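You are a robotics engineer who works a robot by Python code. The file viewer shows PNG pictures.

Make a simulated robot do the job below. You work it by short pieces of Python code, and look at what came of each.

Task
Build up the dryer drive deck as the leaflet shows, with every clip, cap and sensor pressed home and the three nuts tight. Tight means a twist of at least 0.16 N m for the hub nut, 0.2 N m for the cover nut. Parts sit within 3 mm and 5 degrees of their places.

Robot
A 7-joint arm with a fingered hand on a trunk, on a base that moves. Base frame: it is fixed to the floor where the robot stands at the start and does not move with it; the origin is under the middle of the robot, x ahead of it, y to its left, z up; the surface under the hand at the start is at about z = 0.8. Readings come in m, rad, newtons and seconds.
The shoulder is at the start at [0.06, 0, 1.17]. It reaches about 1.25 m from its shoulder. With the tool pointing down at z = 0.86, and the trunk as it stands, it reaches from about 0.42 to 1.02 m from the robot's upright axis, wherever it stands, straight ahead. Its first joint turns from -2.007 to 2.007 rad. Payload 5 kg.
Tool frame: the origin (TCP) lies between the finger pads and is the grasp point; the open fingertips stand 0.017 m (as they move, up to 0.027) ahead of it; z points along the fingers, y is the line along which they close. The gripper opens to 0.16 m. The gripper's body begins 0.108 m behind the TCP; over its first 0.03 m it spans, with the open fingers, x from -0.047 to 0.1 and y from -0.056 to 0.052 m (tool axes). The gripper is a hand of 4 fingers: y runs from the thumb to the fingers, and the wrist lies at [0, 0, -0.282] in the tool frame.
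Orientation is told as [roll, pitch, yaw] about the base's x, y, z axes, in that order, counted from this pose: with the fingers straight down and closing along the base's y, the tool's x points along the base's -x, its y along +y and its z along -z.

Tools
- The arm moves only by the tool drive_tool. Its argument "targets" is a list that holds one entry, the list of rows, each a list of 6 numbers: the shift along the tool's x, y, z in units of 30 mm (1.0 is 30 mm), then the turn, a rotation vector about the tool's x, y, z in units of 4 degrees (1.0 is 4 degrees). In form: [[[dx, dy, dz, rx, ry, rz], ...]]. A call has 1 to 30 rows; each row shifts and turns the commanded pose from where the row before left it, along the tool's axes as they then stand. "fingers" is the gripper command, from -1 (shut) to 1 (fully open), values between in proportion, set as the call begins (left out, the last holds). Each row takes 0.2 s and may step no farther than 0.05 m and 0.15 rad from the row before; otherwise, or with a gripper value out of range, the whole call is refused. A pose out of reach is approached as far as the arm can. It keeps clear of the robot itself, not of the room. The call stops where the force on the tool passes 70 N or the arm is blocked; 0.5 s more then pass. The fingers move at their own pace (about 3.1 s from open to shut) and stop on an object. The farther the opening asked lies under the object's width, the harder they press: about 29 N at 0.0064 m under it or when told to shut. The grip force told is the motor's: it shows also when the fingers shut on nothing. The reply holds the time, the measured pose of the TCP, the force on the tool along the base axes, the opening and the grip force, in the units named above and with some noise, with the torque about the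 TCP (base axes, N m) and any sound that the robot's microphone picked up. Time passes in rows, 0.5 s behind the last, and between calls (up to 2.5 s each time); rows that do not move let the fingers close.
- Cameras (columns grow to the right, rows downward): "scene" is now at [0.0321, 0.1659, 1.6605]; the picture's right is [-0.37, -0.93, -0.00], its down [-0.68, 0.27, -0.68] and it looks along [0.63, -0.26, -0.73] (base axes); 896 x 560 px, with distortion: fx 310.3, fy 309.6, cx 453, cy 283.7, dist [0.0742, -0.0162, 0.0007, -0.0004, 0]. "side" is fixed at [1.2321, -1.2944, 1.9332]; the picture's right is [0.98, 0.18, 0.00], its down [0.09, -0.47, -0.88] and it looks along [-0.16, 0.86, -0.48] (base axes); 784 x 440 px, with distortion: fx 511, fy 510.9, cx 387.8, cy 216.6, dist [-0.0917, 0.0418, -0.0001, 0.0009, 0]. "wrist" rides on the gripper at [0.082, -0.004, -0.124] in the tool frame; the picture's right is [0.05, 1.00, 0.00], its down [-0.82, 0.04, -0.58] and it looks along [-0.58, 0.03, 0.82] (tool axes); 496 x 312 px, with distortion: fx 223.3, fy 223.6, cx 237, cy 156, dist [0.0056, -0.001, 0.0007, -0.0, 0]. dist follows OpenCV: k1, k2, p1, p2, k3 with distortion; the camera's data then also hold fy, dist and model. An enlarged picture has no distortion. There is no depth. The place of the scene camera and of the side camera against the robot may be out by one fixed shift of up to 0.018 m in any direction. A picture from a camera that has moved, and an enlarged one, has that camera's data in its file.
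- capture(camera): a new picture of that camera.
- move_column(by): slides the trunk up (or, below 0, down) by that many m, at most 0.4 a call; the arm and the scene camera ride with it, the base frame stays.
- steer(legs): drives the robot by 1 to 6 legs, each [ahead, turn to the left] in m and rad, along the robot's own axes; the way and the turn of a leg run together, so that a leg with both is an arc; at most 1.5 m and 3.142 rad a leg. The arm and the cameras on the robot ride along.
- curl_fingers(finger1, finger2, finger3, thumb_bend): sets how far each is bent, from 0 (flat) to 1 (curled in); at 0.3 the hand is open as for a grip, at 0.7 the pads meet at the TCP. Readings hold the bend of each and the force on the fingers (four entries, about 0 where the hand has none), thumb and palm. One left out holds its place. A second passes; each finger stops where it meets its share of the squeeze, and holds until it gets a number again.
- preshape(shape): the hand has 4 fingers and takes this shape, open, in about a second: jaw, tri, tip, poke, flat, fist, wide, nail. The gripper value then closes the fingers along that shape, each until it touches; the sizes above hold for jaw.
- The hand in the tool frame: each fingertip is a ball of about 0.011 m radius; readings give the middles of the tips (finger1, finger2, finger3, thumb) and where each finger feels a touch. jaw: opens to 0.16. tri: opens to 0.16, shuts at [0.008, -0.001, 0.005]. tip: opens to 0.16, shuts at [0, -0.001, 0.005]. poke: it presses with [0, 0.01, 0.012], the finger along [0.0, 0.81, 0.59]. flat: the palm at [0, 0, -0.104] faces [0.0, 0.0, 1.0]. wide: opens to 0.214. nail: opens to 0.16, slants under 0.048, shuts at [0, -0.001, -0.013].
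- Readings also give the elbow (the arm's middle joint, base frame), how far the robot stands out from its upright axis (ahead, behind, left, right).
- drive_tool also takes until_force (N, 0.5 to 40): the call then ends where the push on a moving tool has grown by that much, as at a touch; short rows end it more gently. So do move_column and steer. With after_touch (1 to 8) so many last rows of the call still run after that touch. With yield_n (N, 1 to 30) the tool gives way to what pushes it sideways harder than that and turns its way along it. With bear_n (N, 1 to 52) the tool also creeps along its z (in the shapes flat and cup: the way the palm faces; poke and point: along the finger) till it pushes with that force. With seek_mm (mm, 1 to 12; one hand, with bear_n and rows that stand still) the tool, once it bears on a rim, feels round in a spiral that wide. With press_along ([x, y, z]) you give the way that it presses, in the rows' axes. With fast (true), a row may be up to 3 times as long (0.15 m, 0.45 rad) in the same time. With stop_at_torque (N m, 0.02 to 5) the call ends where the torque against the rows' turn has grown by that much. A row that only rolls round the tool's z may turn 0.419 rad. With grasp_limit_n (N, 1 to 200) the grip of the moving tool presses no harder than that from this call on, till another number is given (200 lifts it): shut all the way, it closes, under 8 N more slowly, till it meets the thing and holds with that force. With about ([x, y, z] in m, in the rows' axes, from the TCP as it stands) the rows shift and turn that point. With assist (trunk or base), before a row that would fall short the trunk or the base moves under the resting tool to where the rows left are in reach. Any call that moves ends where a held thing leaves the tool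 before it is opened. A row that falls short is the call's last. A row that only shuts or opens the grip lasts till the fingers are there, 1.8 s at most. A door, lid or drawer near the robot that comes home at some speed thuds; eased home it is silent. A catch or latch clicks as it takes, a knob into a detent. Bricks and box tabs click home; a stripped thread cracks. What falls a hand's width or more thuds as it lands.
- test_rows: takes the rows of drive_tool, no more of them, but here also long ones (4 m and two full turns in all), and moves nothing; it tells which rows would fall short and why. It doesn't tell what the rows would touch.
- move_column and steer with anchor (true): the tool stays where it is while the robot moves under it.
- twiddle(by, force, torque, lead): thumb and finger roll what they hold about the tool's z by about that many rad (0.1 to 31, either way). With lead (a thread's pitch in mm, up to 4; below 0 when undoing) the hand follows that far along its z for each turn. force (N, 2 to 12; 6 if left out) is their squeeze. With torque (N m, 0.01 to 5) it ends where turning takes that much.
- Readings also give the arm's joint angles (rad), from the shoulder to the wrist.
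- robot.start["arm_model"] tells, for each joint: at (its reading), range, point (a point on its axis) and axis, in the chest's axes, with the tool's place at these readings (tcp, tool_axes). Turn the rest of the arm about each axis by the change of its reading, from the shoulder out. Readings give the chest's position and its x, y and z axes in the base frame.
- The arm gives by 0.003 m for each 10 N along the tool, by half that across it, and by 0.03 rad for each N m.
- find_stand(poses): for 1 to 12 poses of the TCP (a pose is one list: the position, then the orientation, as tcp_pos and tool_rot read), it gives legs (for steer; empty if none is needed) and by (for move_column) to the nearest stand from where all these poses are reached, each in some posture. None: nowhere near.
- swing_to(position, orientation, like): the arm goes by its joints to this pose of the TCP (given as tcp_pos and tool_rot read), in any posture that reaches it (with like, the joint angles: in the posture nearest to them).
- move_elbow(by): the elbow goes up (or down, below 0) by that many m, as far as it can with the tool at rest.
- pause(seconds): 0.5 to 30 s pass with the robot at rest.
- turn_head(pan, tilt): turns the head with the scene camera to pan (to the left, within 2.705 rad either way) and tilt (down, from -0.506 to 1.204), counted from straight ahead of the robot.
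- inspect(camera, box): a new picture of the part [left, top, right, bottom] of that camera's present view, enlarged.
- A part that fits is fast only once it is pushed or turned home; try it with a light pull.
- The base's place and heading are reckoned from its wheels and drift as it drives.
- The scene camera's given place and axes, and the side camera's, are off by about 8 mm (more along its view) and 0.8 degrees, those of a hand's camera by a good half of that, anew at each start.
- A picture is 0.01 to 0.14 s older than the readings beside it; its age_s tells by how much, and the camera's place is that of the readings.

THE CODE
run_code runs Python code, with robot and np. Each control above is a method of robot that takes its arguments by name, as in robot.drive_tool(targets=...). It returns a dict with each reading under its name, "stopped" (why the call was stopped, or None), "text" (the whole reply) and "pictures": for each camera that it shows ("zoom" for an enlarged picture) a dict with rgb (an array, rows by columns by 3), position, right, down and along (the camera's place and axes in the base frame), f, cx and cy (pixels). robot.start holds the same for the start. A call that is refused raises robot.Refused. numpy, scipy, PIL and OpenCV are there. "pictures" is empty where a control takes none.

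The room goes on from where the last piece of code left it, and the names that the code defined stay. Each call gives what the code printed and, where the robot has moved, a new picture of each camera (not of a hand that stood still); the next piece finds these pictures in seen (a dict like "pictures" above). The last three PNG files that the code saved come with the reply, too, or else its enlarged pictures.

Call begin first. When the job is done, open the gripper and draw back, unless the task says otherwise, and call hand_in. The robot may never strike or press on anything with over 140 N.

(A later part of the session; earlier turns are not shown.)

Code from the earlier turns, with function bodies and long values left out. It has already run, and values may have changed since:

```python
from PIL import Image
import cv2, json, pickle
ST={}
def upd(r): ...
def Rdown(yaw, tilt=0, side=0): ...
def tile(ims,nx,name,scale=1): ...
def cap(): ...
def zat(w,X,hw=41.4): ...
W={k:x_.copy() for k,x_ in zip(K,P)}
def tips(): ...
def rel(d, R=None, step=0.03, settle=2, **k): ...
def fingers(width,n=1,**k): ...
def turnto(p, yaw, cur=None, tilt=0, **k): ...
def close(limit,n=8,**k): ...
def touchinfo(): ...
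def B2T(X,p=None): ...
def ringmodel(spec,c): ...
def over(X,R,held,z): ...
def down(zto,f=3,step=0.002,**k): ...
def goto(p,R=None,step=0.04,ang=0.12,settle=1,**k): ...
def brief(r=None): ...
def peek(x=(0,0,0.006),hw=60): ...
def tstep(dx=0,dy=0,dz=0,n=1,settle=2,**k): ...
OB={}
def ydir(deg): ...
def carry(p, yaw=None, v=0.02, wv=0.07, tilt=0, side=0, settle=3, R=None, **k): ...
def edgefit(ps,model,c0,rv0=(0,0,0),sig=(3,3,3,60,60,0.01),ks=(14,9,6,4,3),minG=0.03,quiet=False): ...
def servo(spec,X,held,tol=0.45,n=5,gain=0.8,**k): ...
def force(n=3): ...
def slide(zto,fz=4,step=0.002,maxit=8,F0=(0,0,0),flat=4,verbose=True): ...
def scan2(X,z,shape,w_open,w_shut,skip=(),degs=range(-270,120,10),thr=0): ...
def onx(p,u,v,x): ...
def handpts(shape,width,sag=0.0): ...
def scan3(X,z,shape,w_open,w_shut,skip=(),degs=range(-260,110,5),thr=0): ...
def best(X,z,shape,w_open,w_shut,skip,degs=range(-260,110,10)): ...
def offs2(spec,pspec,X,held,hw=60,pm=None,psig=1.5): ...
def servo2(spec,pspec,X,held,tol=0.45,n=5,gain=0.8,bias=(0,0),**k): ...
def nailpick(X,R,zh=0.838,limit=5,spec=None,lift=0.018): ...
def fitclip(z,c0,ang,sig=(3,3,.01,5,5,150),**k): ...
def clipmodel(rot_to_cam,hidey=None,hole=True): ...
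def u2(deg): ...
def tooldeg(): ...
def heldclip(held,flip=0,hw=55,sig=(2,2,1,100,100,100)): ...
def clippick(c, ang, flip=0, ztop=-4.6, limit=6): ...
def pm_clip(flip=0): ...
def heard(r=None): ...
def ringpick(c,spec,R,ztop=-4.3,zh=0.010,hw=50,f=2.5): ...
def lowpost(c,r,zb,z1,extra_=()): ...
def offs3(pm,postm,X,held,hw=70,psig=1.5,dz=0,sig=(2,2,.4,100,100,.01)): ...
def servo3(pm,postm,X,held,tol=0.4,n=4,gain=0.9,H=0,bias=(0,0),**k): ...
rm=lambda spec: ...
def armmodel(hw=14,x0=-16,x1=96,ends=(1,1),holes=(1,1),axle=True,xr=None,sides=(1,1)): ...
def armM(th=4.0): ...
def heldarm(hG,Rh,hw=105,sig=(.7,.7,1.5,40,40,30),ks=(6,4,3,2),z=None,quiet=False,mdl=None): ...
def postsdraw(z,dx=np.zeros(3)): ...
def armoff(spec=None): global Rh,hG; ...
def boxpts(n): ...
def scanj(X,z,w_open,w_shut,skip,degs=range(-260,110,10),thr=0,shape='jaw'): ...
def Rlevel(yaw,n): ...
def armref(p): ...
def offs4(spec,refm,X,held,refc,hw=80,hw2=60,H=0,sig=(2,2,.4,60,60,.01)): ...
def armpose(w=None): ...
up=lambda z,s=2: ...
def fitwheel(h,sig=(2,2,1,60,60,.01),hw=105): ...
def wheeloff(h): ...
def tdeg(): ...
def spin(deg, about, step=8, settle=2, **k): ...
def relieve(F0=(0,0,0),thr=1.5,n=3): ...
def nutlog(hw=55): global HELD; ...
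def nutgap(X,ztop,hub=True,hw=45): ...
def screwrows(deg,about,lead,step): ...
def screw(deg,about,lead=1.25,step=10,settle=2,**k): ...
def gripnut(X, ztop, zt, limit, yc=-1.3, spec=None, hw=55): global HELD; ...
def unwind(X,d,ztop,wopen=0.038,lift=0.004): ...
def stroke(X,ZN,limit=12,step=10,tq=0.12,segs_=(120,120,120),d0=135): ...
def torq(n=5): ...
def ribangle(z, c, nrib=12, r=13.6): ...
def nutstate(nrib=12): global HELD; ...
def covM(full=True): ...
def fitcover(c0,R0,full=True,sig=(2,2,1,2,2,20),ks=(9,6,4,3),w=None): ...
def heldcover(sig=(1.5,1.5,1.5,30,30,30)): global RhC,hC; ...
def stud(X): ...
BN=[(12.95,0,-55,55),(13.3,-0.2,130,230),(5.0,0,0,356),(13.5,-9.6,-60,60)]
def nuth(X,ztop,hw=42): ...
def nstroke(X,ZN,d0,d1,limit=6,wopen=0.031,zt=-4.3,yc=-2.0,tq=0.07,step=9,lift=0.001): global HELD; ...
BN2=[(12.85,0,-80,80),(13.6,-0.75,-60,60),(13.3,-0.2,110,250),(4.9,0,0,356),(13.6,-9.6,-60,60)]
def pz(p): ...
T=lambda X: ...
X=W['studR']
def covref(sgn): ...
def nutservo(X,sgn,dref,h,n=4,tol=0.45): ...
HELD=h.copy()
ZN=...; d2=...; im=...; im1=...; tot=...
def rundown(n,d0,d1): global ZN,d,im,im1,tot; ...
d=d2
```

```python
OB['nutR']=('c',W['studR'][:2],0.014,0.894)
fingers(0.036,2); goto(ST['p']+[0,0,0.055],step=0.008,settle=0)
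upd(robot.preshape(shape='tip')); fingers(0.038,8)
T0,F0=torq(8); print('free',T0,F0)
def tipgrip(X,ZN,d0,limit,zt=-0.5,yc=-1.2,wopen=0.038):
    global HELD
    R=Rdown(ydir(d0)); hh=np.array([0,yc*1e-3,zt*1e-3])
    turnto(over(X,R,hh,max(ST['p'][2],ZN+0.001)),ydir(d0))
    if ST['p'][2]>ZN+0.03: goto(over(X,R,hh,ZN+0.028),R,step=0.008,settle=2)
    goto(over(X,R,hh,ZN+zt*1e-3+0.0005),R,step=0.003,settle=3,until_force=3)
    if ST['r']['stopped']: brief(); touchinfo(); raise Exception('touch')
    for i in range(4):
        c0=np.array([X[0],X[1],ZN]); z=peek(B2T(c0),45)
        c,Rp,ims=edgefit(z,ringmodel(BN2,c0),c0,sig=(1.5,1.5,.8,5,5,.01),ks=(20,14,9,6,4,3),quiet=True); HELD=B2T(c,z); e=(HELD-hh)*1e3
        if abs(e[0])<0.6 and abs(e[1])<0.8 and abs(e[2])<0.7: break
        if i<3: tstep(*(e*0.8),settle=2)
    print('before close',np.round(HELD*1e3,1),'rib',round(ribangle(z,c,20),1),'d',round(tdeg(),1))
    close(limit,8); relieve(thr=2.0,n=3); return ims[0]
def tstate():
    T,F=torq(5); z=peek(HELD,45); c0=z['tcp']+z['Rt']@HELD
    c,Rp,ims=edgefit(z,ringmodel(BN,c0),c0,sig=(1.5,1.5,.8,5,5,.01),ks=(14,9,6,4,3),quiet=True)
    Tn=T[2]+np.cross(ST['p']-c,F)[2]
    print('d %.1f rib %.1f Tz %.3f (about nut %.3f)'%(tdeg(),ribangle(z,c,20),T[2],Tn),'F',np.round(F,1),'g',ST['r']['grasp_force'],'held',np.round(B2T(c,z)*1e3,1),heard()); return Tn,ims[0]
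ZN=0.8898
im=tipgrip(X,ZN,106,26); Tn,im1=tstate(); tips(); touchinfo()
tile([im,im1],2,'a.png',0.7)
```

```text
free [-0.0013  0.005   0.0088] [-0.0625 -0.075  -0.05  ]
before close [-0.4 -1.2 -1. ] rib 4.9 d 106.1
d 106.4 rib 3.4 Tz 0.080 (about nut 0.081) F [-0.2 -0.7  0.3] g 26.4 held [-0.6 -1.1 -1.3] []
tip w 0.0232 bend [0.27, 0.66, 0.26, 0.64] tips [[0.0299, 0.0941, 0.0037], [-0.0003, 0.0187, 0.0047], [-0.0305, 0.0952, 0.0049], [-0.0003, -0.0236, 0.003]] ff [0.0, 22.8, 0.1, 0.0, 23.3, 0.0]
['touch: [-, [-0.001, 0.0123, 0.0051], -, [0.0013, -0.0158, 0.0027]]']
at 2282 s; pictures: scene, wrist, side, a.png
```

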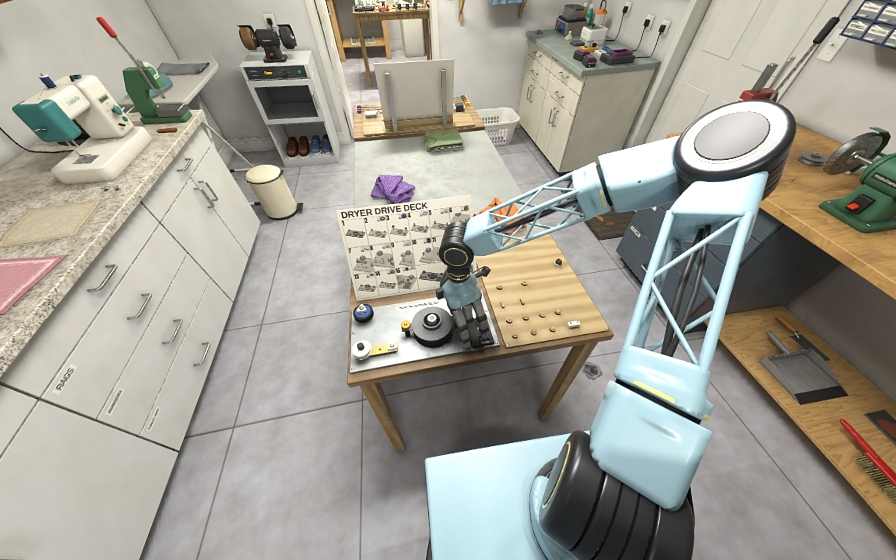

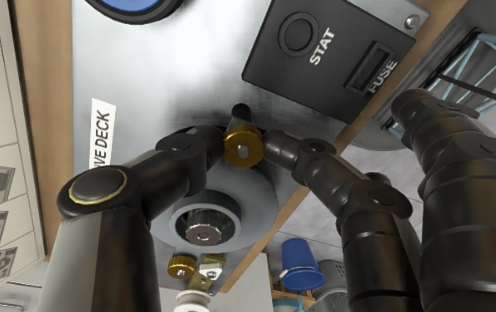

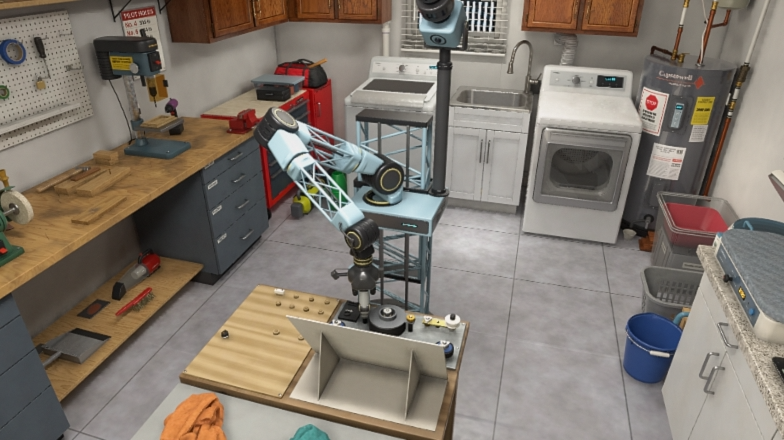

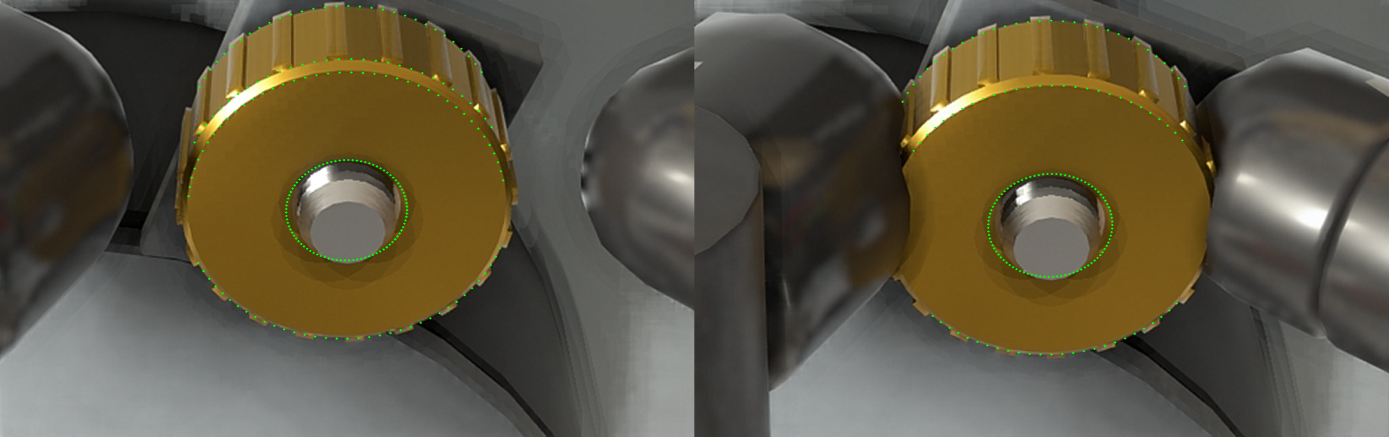

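```python
def tighten(target=0.275,dmin=69,step=4):
    Tn=0
    while tdeg()-step>=dmin-0.5:
        r=screw(step,[HELD[0],HELD[1],0],step=step/2,settle=1); hd=heard()
        if hd: print('HEARD',hd)
        Tn,im=tstate()
        if Tn>=target or hd: break
    return Tn,im
Tn,im1=tighten(); touchinfo(); tile([im1],1,'a.png',0.7)
```

```text
d 102.3 rib 0.4 Tz 0.094 (about nut 0.097) F [-0.9 -2.8  0.3] g 26.0 held [-0.7 -1.1 -1.3] []
d 98.6 rib 15.9 Tz 0.116 (about nut 0.120) F [-1.5 -3.4  0.1] g 25.6 held [-0.8 -1.1 -1.2] []
d 94.4 rib 12.7 Tz 0.132 (about nut 0.135) F [-0.8 -2.4 -2.2] g 26.0 held [-0.8 -1.1 -1. ] []
d 90.6 rib 12.0 Tz 0.146 (about nut 0.148) F [-2.2  0.  -0.8] g 25.9 held [-0.8 -0.9 -0.8] []
d 86.4 rib 10.9 Tz 0.048 (about nut 0.052) F [-5.9 -0.8 -0.2] g 25.9 held [-2.1 -1.  -0.8] []
d 82.0 rib 10.3 Tz 0.078 (about nut 0.078) F [-5.1  0.9  0.2] g 25.8 held [-2.3 -1.  -0.8] []
d 78.2 rib 10.8 Tz 0.024 (about nut 0.030) F [-2.8 -1.6  0.2] g 26.0 held [-1.5 -1.  -0.7] []
d 74.3 rib 12.7 Tz 0.096 (about nut 0.100) F [-3.9 -2.5  0.2] g 26.2 held [-0.8 -0.8 -0.8] []
d 70.5 rib 10.1 Tz 0.134 (about nut 0.137) F [-1.6 -2.4 -0.2] g 26.2 held [-0.8 -0.8 -0.9] []
['touch: [-, [0.0, 0.0114, 0.0046], -, [-0.0001, -0.0139, 0.0026]]']
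at 2303 s; pictures: scene, wrist, side, a.png
```

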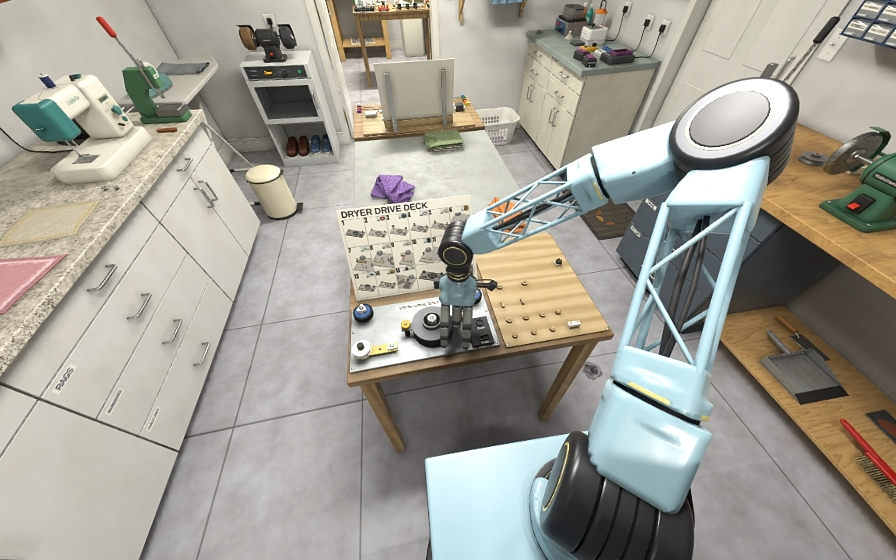

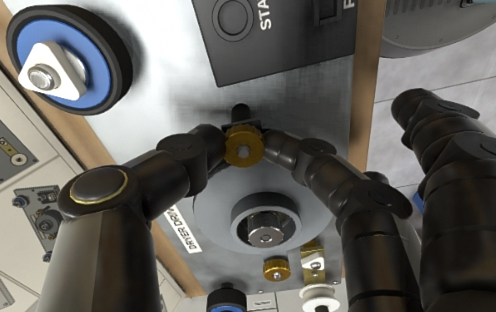

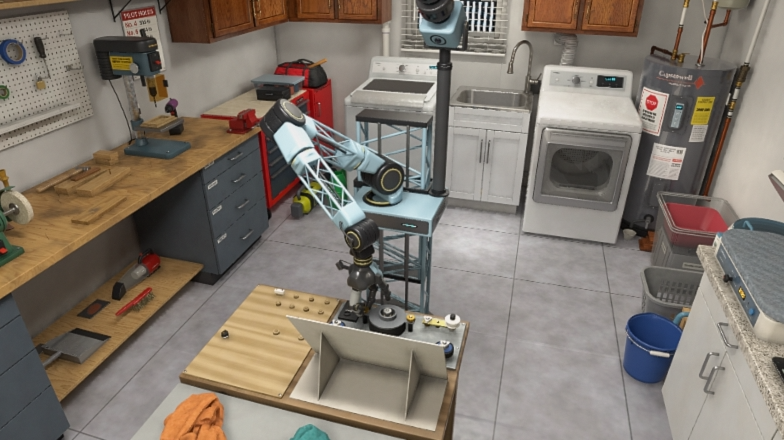

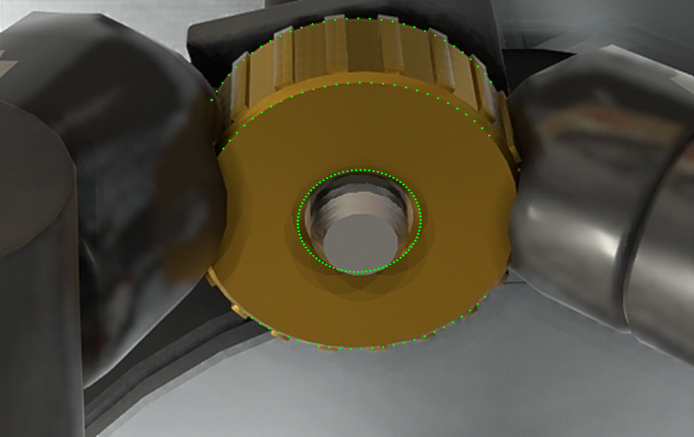

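```python
tips()
fingers(0.038,4); c,d,im0=nuth(X,ZN)
im=tipgrip(X,ZN,106,200,zt=-1.5); 
def flog():
    r=ST['r']; t=[l for l in r['text'].split('\n') if l.startswith('touch')]
    print('   T',r['ft_torque'],'F',r['ft_force'],'w',r['width'],'tips',r['fingertips'][1],r['fingertips'][3],'ff',r['finger forces'][1],r['finger forces'][4],t[0][6:] if t else '',(r['stopped'] or '')[:60])
Tn,im1=tstate(); flog()
for k in range(4):
    r=screw(8,[HELD[0],HELD[1],0],step=4,settle=0,stop_at_torque=0.2); flog(); Tn,im1=tstate()
    if Tn>0.27 or r['stopped']: break
fingers(0.038,4); c,d,im2=nuth(X,ZN)
tile([im1,im2],2,'a.png',0.7)
```

```text
tip w 0.0232 bend [0.27, 0.66, 0.27, 0.64] tips [[0.0299, 0.0941, 0.0037], [0.0008, 0.019, 0.0055], [-0.0299, 0.0947, 0.0056], [0.0, -0.0223, 0.0033]] ff [0.0, 22.8, 0.0, 0.1, 25.6, 0.0]
nut [1.0006 0.0168 0.8899] stud over nut 3.45 mm rib 10.8 tilt [0.1 0.1] in tool [-1.1 -1.8 -0.2]
before close [-0.1 -0.9 -1.3] rib 10.1 d 106.2
d 106.1 rib 10.3 Tz -0.046 (about nut -0.046) F [ 0.5 -0.7 -0.2] g 29.4 held [-0.2 -0.2 -1.5] []
   T [0.02, -0.02, -0.03] F [-0.1, -0.3, -0.3] w 0.0226 tips [0.0, 0.0197, 0.0049] [-0.0002, -0.0232, 0.0025] ff 25.7 26.2  [-, [-0.0003, 0.0135, 0.0069], -, [-0.0007, -0.0121, 0.0036]] 
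   T [0.01, 0.05, 0.2] F [-0.9, 0.4, 0.6] w 0.0223 tips [0.0, 0.0197, 0.0049] [-0.0002, -0.0232, 0.0025] ff 26.2 26.2  [-, [-0.0004, 0.0124, 0.0043], -, [0.0004, -0.013, 0.0033]] 
d 98.6 rib 5.3 Tz 0.124 (about nut 0.124) F [0.2 0.4 0.3] g 28.5 held [-0.1 -0.  -1.4] []
   T [0.02, -0.01, 0.16] F [2.4, 0.0, -2.2] w 0.0222 tips [0.0, 0.0197, 0.0049] [-0.0002, -0.0232, 0.0025] ff 26.1 26.3  [-, [-0.0002, 0.0139, 0.0048], -, [-0.0003, -0.0126, 0.0027]] 
d 90.5 rib 16.1 Tz 0.140 (about nut 0.139) F [ 2.2  0.3 -1.7] g 28.8 held [-0.5 -0.  -1. ] []
   T [0.03, -0.05, 0.17] F [1.8, 2.6, -1.2] w 0.0219 tips [0.0, 0.0197, 0.0049] [-0.0004, -0.0213, 0.0047] ff 28.9 26.1  [-, [0.0005, 0.0128, 0.0055], -, [0.0005, -0.0135, 0.0027]] 
d 82.7 rib 10.0 Tz 0.164 (about nut 0.162) F [ 0.2  3.1 -1.9] g 28.7 held [-0.8  0.4 -0.8] []
   T [0.13, -0.01, 0.19] F [1.1, 4.7, -0.8] w 0.0219 tips [-0.0001, 0.0216, 0.0051] [-0.0004, -0.0213, 0.0047] ff 29.6 25.2  [-, [-0.0008, 0.0139, 0.0057], -, [0.001, -0.0128, 0.0035]] 
d 74.7 rib 2.4 Tz 0.174 (about nut 0.170) F [ 0.1  4.3 -2.2] g 28.8 held [-0.4  0.8 -0.8] []
nut [1.0009 0.017  0.89  ] stud over nut 3.55 mm rib 3.1 tilt [ 0. -0.] in tool [-0.9  0.9 -0.7]
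at 2330 s; pictures: scene, wrist, side, a.png
```

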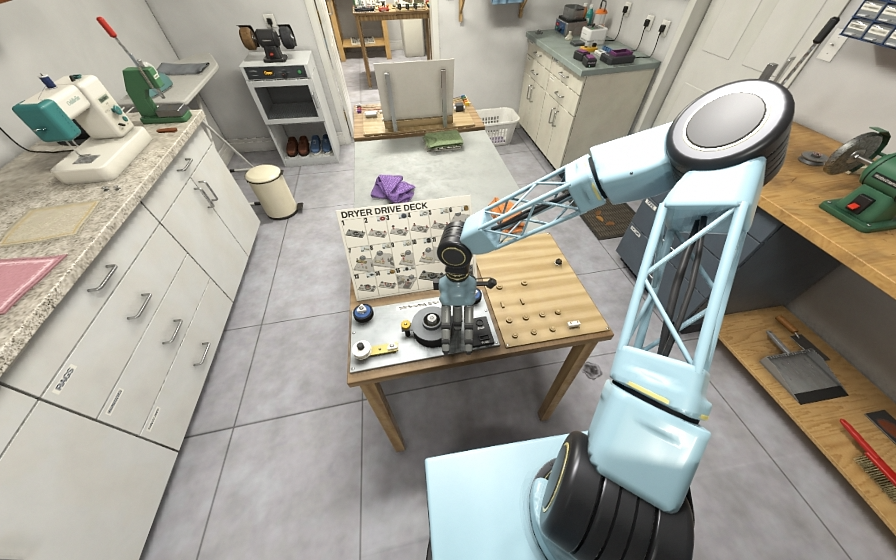

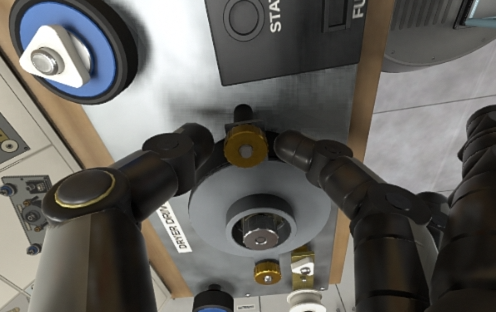

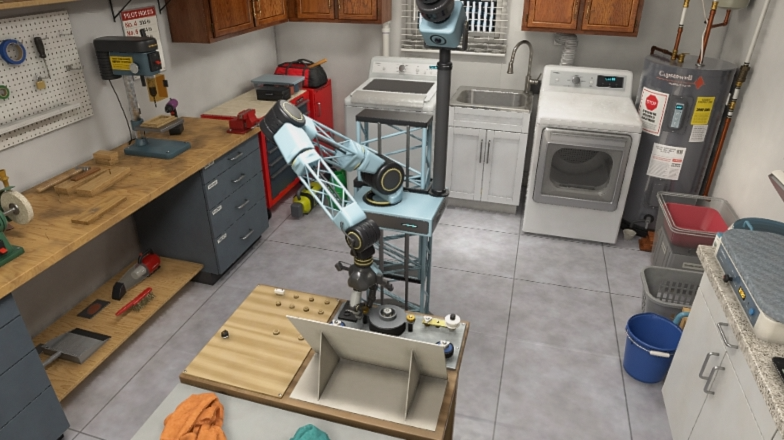

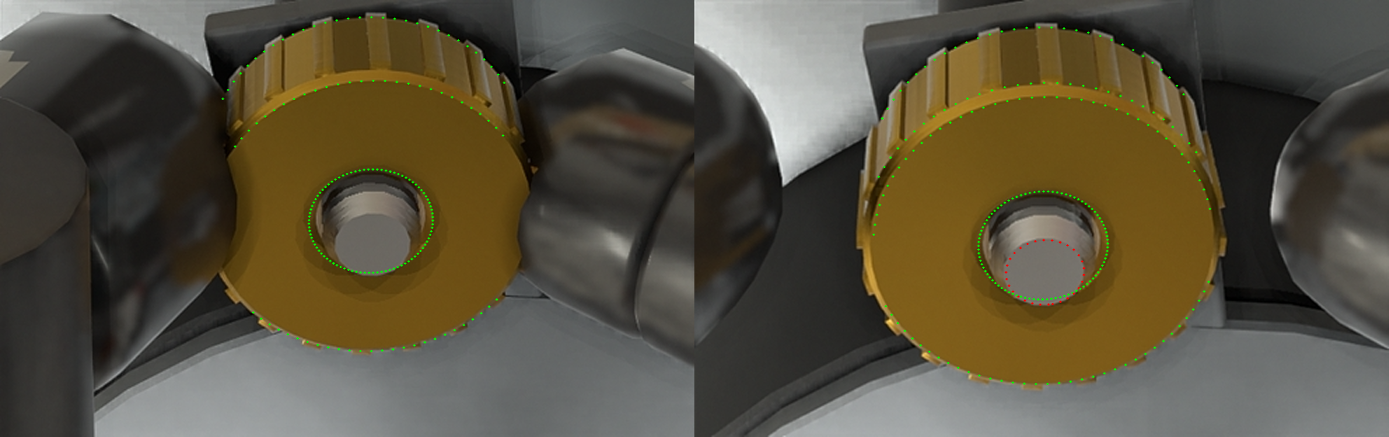

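```python
def tstroke(X,ZN,d0=106,n=4,st=8,zt=-1.5,target=0.265,tq=0.3):
    im=tipgrip(X,ZN,d0,200,zt=zt,yc=-0.8); Tn,im1=tstate()
    for k in range(n):
        r=screw(st,[HELD[0],HELD[1],0],step=4,settle=0,stop_at_torque=tq); hd=heard(); Td=r['ft_torque'][2]; print('   just after',Td,(r['stopped'] or '')[:50],hd); Tn,im1=tstate()
        if Tn>target or r['stopped'] or hd: break
    fingers(0.038,4); c,d,im2=nuth(X,ZN); return Tn,im1,im2
for j in range(2):
    Tn,im1,im2=tstroke(X,ZN)
    if Tn>0.265: break
tile([im1,im2],2,'a.png',0.7)
```

```text
before close [-0.3 -0.8 -1.7] rib 4.3 d 105.8
d 106.0 rib 2.7 Tz 0.054 (about nut 0.055) F [ 0.1 -2.5  0.2] g 28.5 held [-0.1 -0.1 -2.1] []
   just after 0.22  []
d 98.5 rib 16.5 Tz 0.166 (about nut 0.166) F [-0.2 -0.3  0. ] g 29.1 held [-0.3  0.1 -1.8] []
   just after 0.25  []
d 90.3 rib 9.9 Tz 0.212 (about nut 0.213) F [-0.4 -3.2  0.1] g 28.4 held [-0.3 -0.  -1.6] []
   just after 0.32  []
d 82.4 rib 3.9 Tz 0.294 (about nut 0.296) F [ 0.4 -3.3  0.1] g 29.1 held [-0.4 -0.1 -1.5] []
nut [1.0016 0.017  0.8893] stud over nut 3.60 mm rib 4.3 tilt [0.1 0. ] in tool [-0.3 -0.9 -0.7]
at 2351 s; pictures: scene, wrist, side, a.png
```

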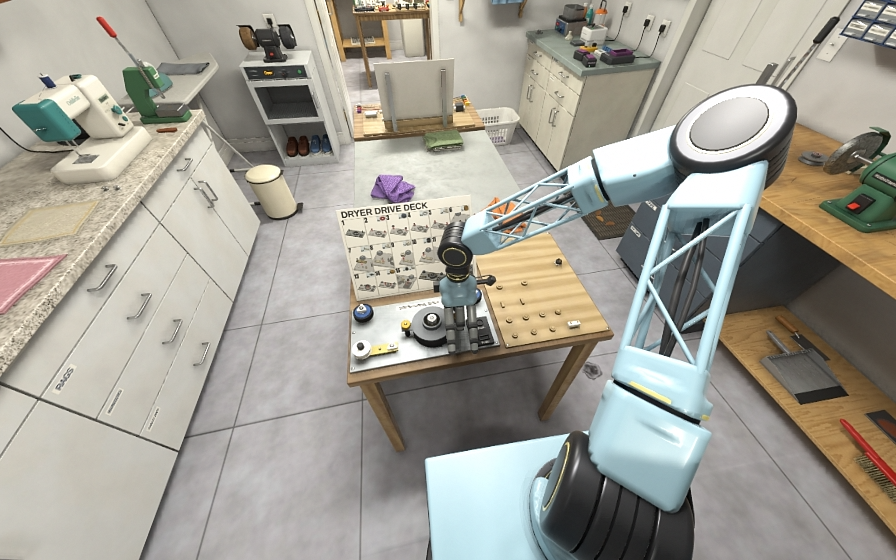

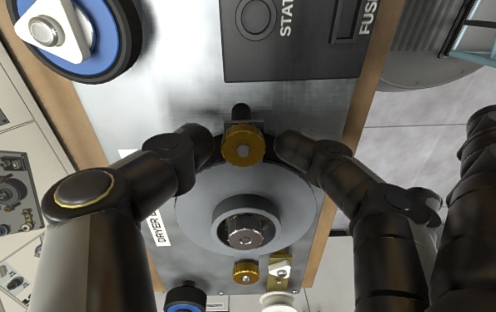

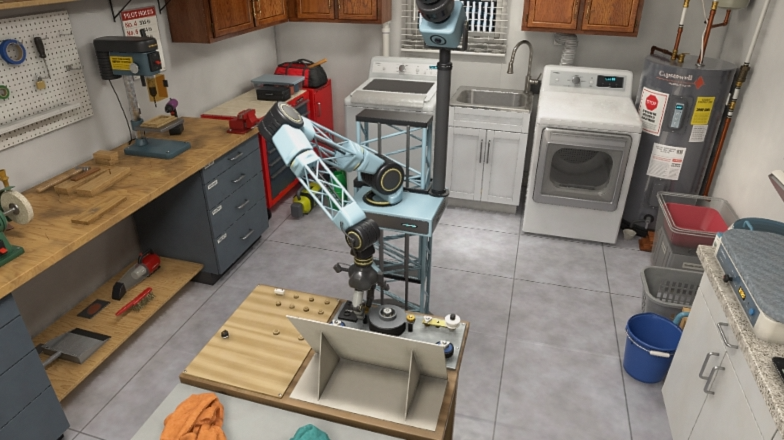

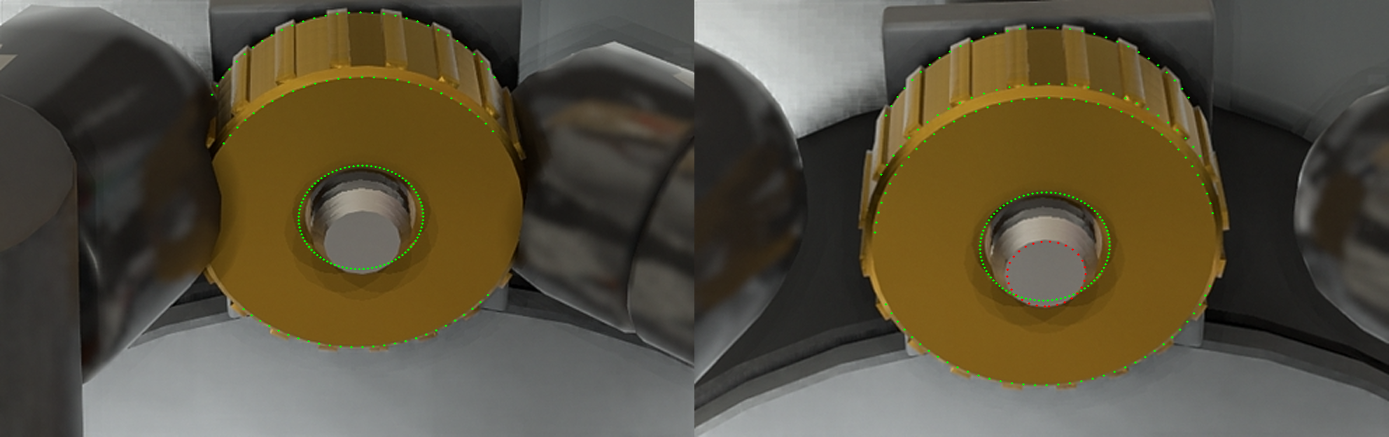

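```python
goto(ST['p']+[0,0,0.05],step=0.008,settle=0)
X=W['studL']; ZN=0.8895
carry([X[0],X[1],0.94],ydir(106),v=0.025)
Tn,im1,im2=tstroke(X,ZN)
tile([im1,im2],2,'a.png',0.7)
```

```text
before close [-0.3 -1.  -1.4] rib 8.0 d 105.9
d 105.8 rib 8.6 Tz -0.074 (about nut -0.074) F [-0.1 -0.1  0.4] g 29.7 held [-0.2 -0.9 -1.7] []
   just after 0.17  []
d 98.3 rib 6.2 Tz 0.158 (about nut 0.157) F [ 2.1 -0.6  0.8] g 29.3 held [-0.5 -0.8 -2. ] []
   just after 0.26  []
d 90.6 rib 1.8 Tz 0.246 (about nut 0.247) F [ 2.1 -1.4 -0.1] g 29.2 held [-1.2 -0.6 -2.1] []
   just after 0.29  []
d 82.7 rib 13.6 Tz 0.268 (about nut 0.271) F [ 0.1 -2.9 -0.2] g 28.9 held [-0.9 -0.7 -2.1] []
nut [1.1561 0.0091 0.8889] stud over nut 3.65 mm rib 13.9 tilt [-0.   0.2] in tool [-0.4 -1.7 -1.7]
at 2375 s; pictures: scene, wrist, side, a.png
```

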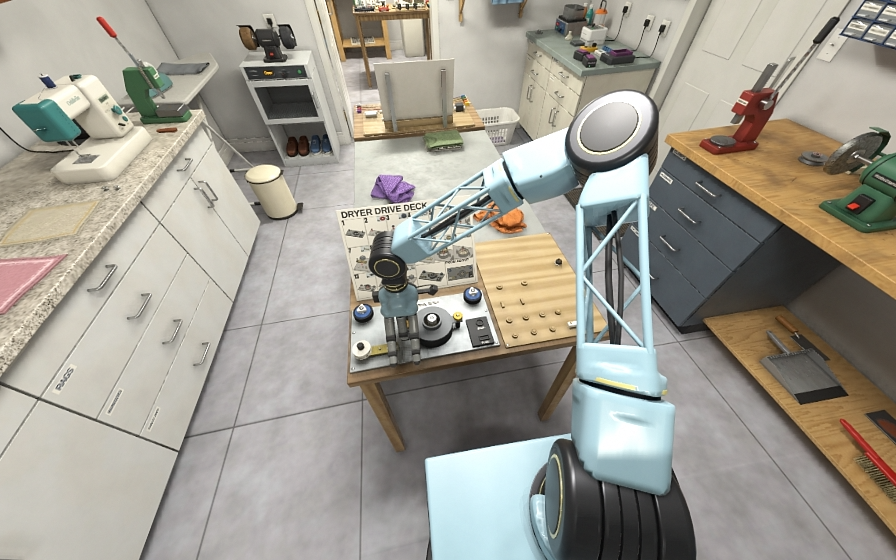

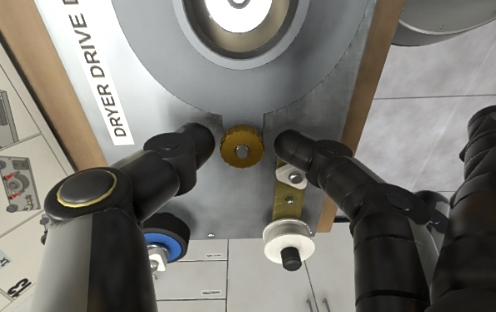

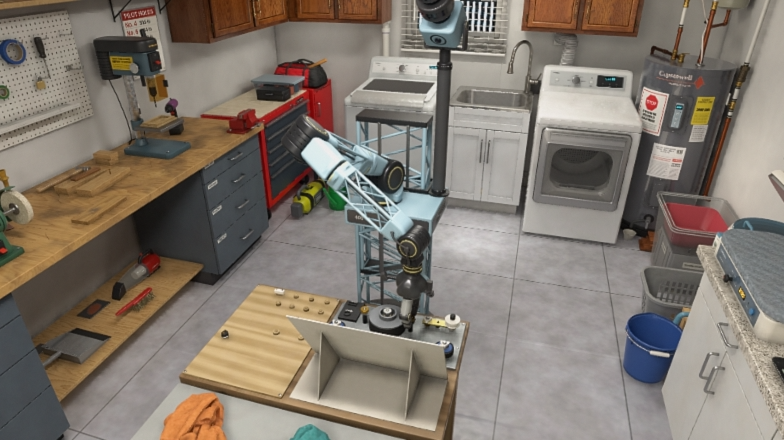

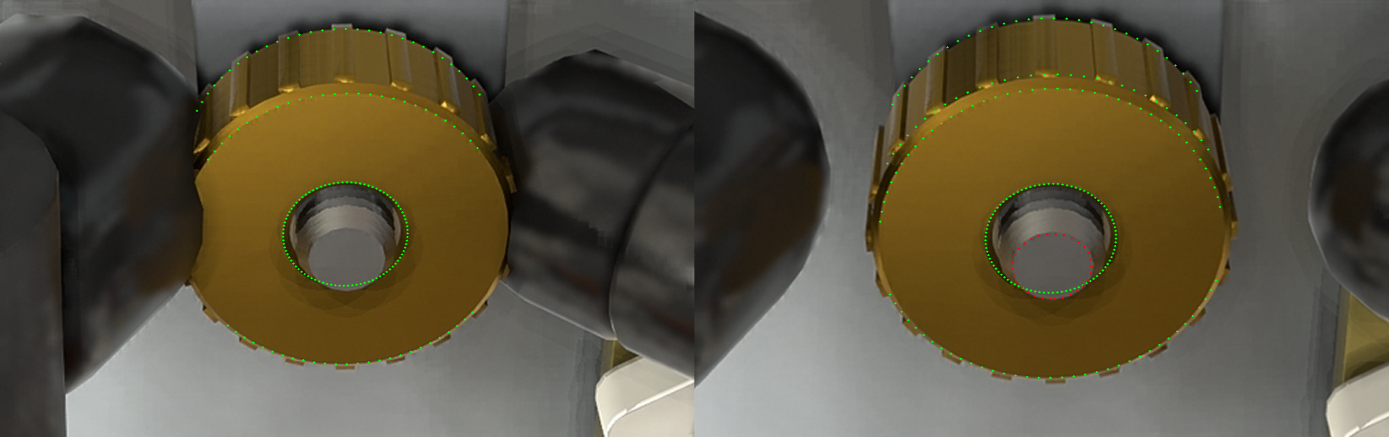

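```python
def tstroke(X,ZN,d0=106,n=4,st=8,zt=-1.5,target=0.265,tq=0.3):
    im=tipgrip(X,ZN,d0,200,zt=zt,yc=-0.8); Tn,im1=tstate(); flog()
    for k in range(n):
        r=screw(st,[HELD[0],HELD[1],0],step=4,settle=0,stop_at_torque=tq); hd=heard(); flog(); Tn,im1=tstate()
        if Tn>target or r['stopped'] or hd: break
    fingers(0.038,4); c,d,im2=nuth(X,ZN); return Tn,im1,im2
Tn,im1,im2=tstroke(X,ZN,zt=1.2)
tile([im1,im2],2,'a.png',0.7)
```

```text
before close [ 0.1 -0.1  1.4] rib 15.0 d 106.0
d 106.0 rib 14.7 Tz 0.004 (about nut 0.004) F [-0.  -0.5 -0.1] g 12.9 held [ 0.3 -0.1  1.2] []
   T [0.0, 0.01, 0.03] F [-0.3, -0.1, 0.3] w 0.0219 tips [0.0001, 0.0205, 0.0056] [-0.0006, -0.0245, 0.0041] ff 12.5 12.6  [-, [0.0008, 0.0127, 0.0059], -, [0.0008, -0.014, 0.0041]] 
   T [0.01, -0.03, 0.04] F [2.0, -0.7, -0.3] w 0.0219 tips [0.0001, 0.0205, 0.0056] [0.0006, -0.023, 0.0042] ff 11.7 12.7  [-, [0.001, 0.0132, 0.0059], -, [-0.0011, -0.0137, 0.0042]] 
d 98.1 rib 14.9 Tz 0.002 (about nut 0.002) F [ 3.2 -1.3 -0.2] g 28.9 held [0.7 0.1 1.1] []
   T [-0.02, 0.02, 0.14] F [1.2, -2.5, 0.2] w 0.0209 tips [0.0004, 0.0203, 0.0062] [0.0006, -0.023, 0.0042] ff 24.3 26.8  [-, [0.0, 0.0126, 0.0058], -, [0.0002, -0.0126, 0.0037]] 
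d 90.2 rib 14.7 Tz 0.106 (about nut 0.108) F [ 0.4 -3.  -0.2] g 29.4 held [-0.4  0.   1.1] []
   T [0.06, -0.02, 0.26] F [0.3, -4.1, 0.4] w 0.021 tips [0.0004, 0.0203, 0.0062] [0.0006, -0.023, 0.0042] ff 24.9 29.4  [-, [-0.0004, 0.013, 0.007], -, [0.0008, -0.0125, 0.0031]] 
d 82.4 rib 11.0 Tz 0.240 (about nut 0.239) F [ 0.8 -4.8  0. ] g 29.0 held [-0.  -0.1  1.2] []
   T [0.1, -0.01, 0.27] F [1.3, 0.7, 0.6] w 0.021 tips [0.0004, 0.0203, 0.0062] [-0.0002, -0.0219, 0.0042] ff 27.3 26.5  [-, [-0.0011, 0.0129, 0.0056], -, [0.0007, -0.0129, 0.0041]] 
d 74.4 rib 4.1 Tz 0.264 (about nut 0.264) F [ 0.1  0.4 -0. ] g 29.1 held [-0.2  0.1  1.2] []
nut [1.1569 0.0088 0.8889] stud over nut 3.70 mm rib 4.1 tilt [0.2 0.2] in tool [0.2 0.2 1.4]
at 2397 s; pictures: scene, wrist, side, a.png
```

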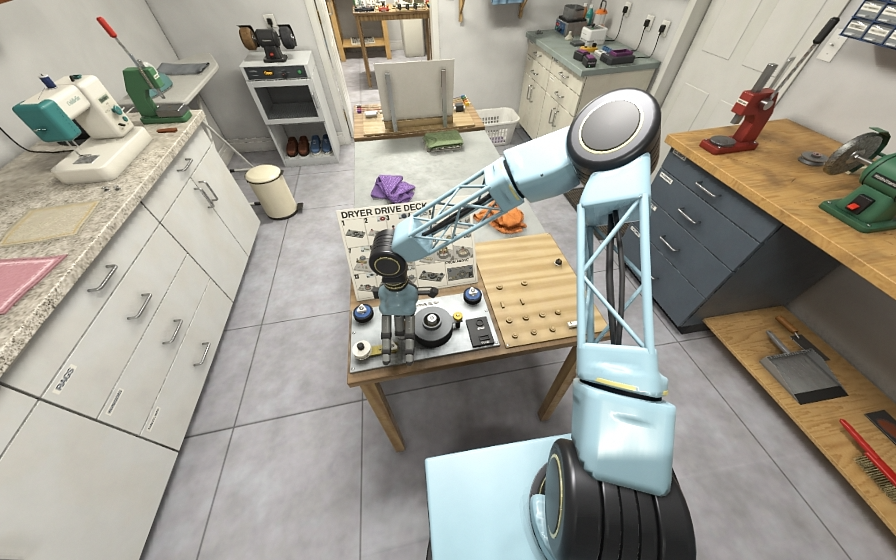

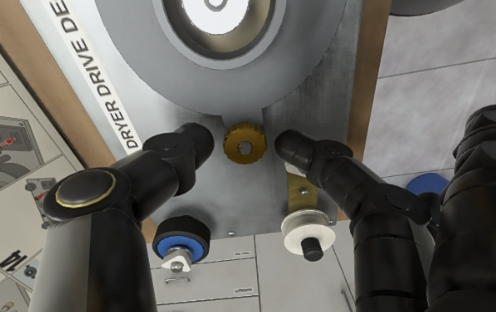

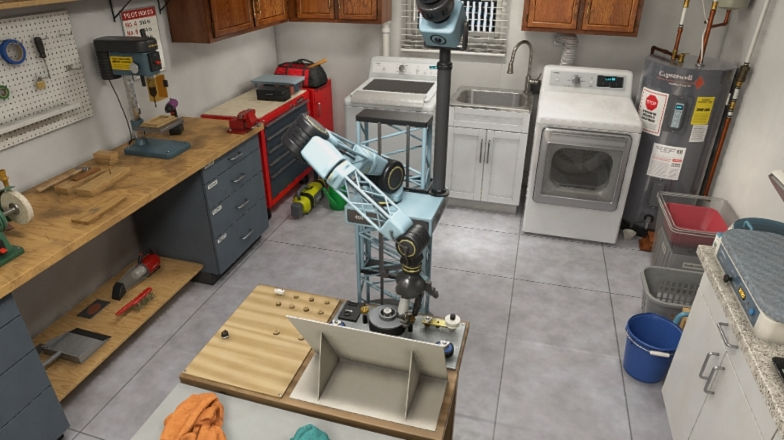

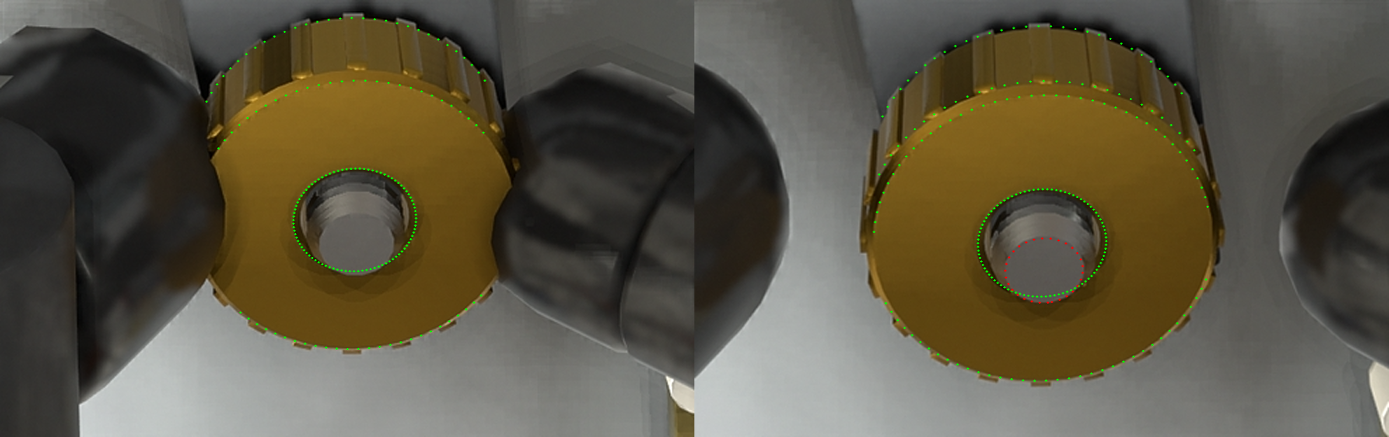

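```python
goto(ST['p']+[0,0,0.05],step=0.008,settle=0)
X=W['studR']; ZN=0.8898
carry([X[0],X[1],0.94],ydir(106),v=0.025)
Tn,im1,im2=tstroke(X,ZN,zt=1.0,n=6,st=6,target=0.26)
tile([im1,im2],2,'a.png',0.7)
```

```text
before close [ 0.2 -1.   1.6] rib 3.5 d 105.8
d 105.8 rib 2.4 Tz -0.006 (about nut -0.006) F [ 0.8 -0.9  0.2] g 28.7 held [ 0.4 -0.2  1. ] []
   T [0.04, 0.0, -0.02] F [1.3, -1.4, -0.5] w 0.0232 tips [0.0002, 0.0193, 0.0042] [0.0, -0.0228, 0.0036] ff 26.0 26.5  [-, [-0.0001, 0.0136, 0.0053], -, [0.0012, -0.0135, 0.0041]] 
   T [0.06, -0.02, 0.02] F [-0.1, 0.0, 2.1] w 0.0231 tips [0.0002, 0.0193, 0.0042] [0.0, -0.0228, 0.0036] ff 20.2 20.4  [-, [0.0015, 0.013, 0.0049], -, [0.0002, -0.0133, 0.0039]] 
d 99.9 rib 3.9 Tz 0.036 (about nut 0.036) F [0.4 0.  0.8] g 20.2 held [1.  0.2 1.3] []
   T [0.0, 0.0, 0.06] F [1.6, -1.2, 0.4] w 0.0228 tips [0.0002, 0.0193, 0.0042] [0.0, -0.0228, 0.0036] ff 21.2 21.8  [-, [0.0, 0.013, 0.0055], -, [-0.0011, -0.013, 0.0029]] 
d 94.0 rib 2.6 Tz 0.020 (about nut 0.019) F [ 2.6 -0.9  0.4] g 29.0 held [1.4 0.  1.5] []
   T [0.06, 0.05, 0.19] F [-0.3, -0.7, 0.2] w 0.0226 tips [0.0002, 0.0193, 0.0042] [0.0, -0.0228, 0.0036] ff 26.1 26.4  [-, [0.0007, 0.0132, 0.0052], -, [-0.0003, -0.0134, 0.0042]] 
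d 88.4 rib 1.7 Tz 0.168 (about nut 0.167) F [-0.5 -0.7  0.5] g 29.1 held [ 1.3 -0.1  1.5] []
   T [0.04, 0.0, 0.3] F [0.1, -0.2, 1.0] w 0.0226 tips [0.0002, 0.0193, 0.0042] [0.0, -0.0228, 0.0036] ff 27.5 27.5  [-, [-0.0008, 0.0128, 0.005], -, [0.0002, -0.0129, 0.0035]] 
d 82.4 rib 1.1 Tz 0.286 (about nut 0.286) F [-0.5 -0.3  1. ] g 29.2 held [ 1.1 -0.2  1.4] []
nut [1.0008 0.0172 0.8895] stud over nut 3.55 mm rib 2.4 tilt [ 0.1 -0.1] in tool [ 1.4 -0.   0.8]
at 2426 s; pictures: scene, wrist, side, a.png
```

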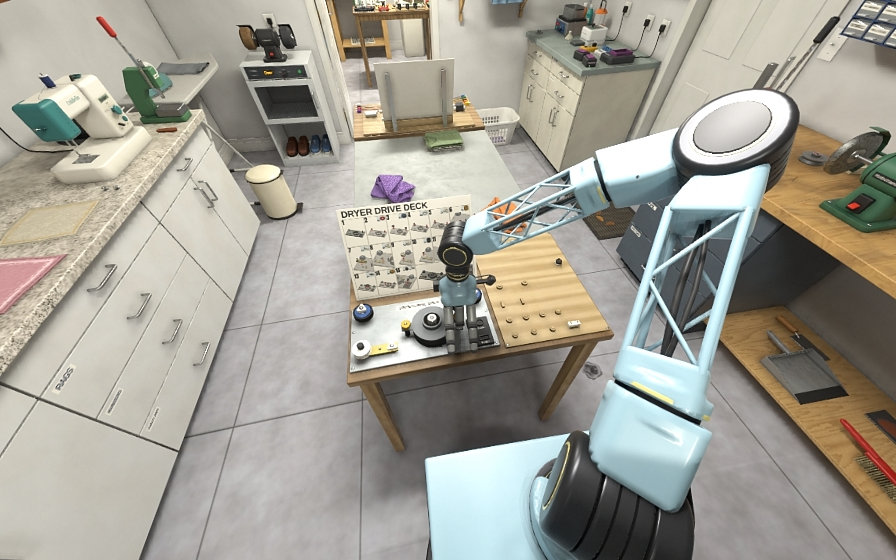

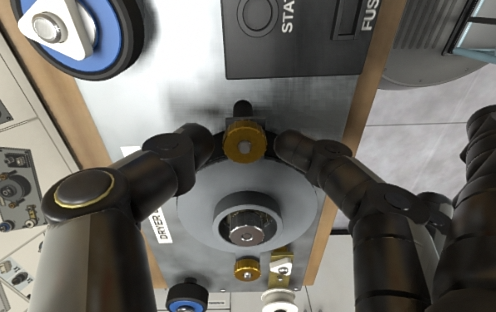

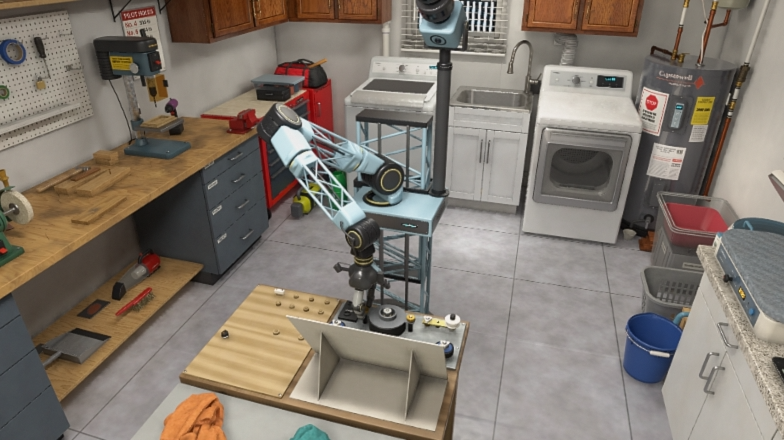

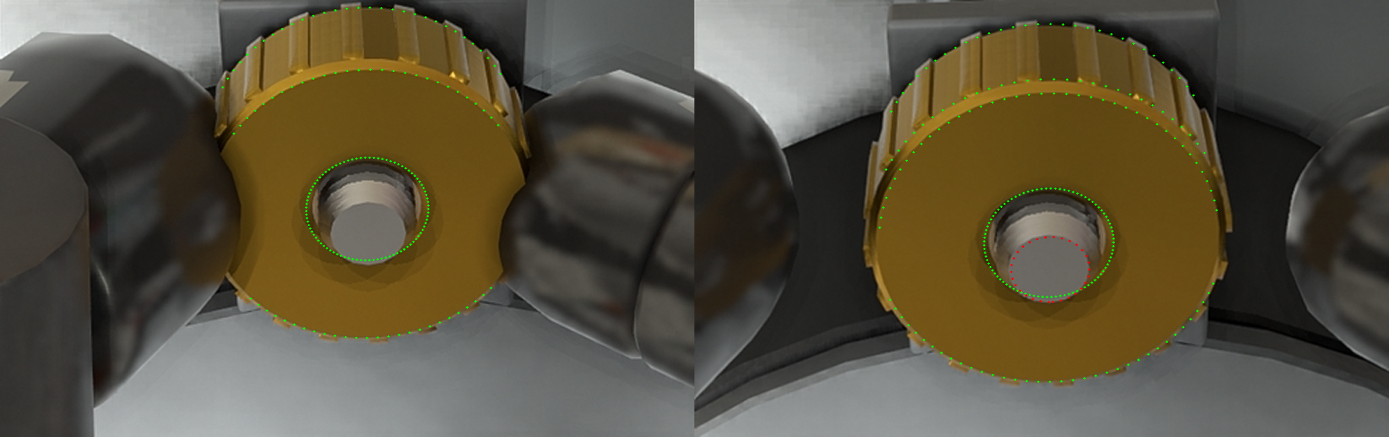

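```python
goto(ST['p']+[0,0,0.055],step=0.008,settle=0); fingers(0.10,1)
carry([0.975,0.057,0.925],ydir(87),v=0.02)
w=cap(); z1=zat(w,W['stat'] if 'stat' in W else np.array([0.9346,0.0301,0.8494]),41); z2=zat(w,np.array([0.9378,0.0851,0.850]),41)
print([k for k in W])
za=robot.inspect(camera='scene',box=[385,255,480,297])['pictures']['zoom']['rgb']
tile([up(z1),up(z2)],2,'a.png',0.9); Image.fromarray(cv2.resize(za,None,fx=2,fy=2,interpolation=cv2.INTER_CUBIC)).save('b.png')
```

```text
['axL', 'axR', 'fu0', 'fu1', 'fu2', 'fu3', 'nut1', 'nutH', 'pad', 'pin', 'piv', 'pul', 'red1', 'red2', 'rol2', 'shaft', 'st1', 'st2', 'stat', 'studL', 'studR', 'wheel', 'clipA', 'clipB', 'clipC', 'fuseP', 'statP', 'cap', 'bush', 'nut2', 'armAx', 'armH', 'rol1', 'cover', 'earR', 'earL', 'armS', 'ax2', 'ax2n']
at 2431 s; pictures: scene, wrist, side, a.png, b.png
```

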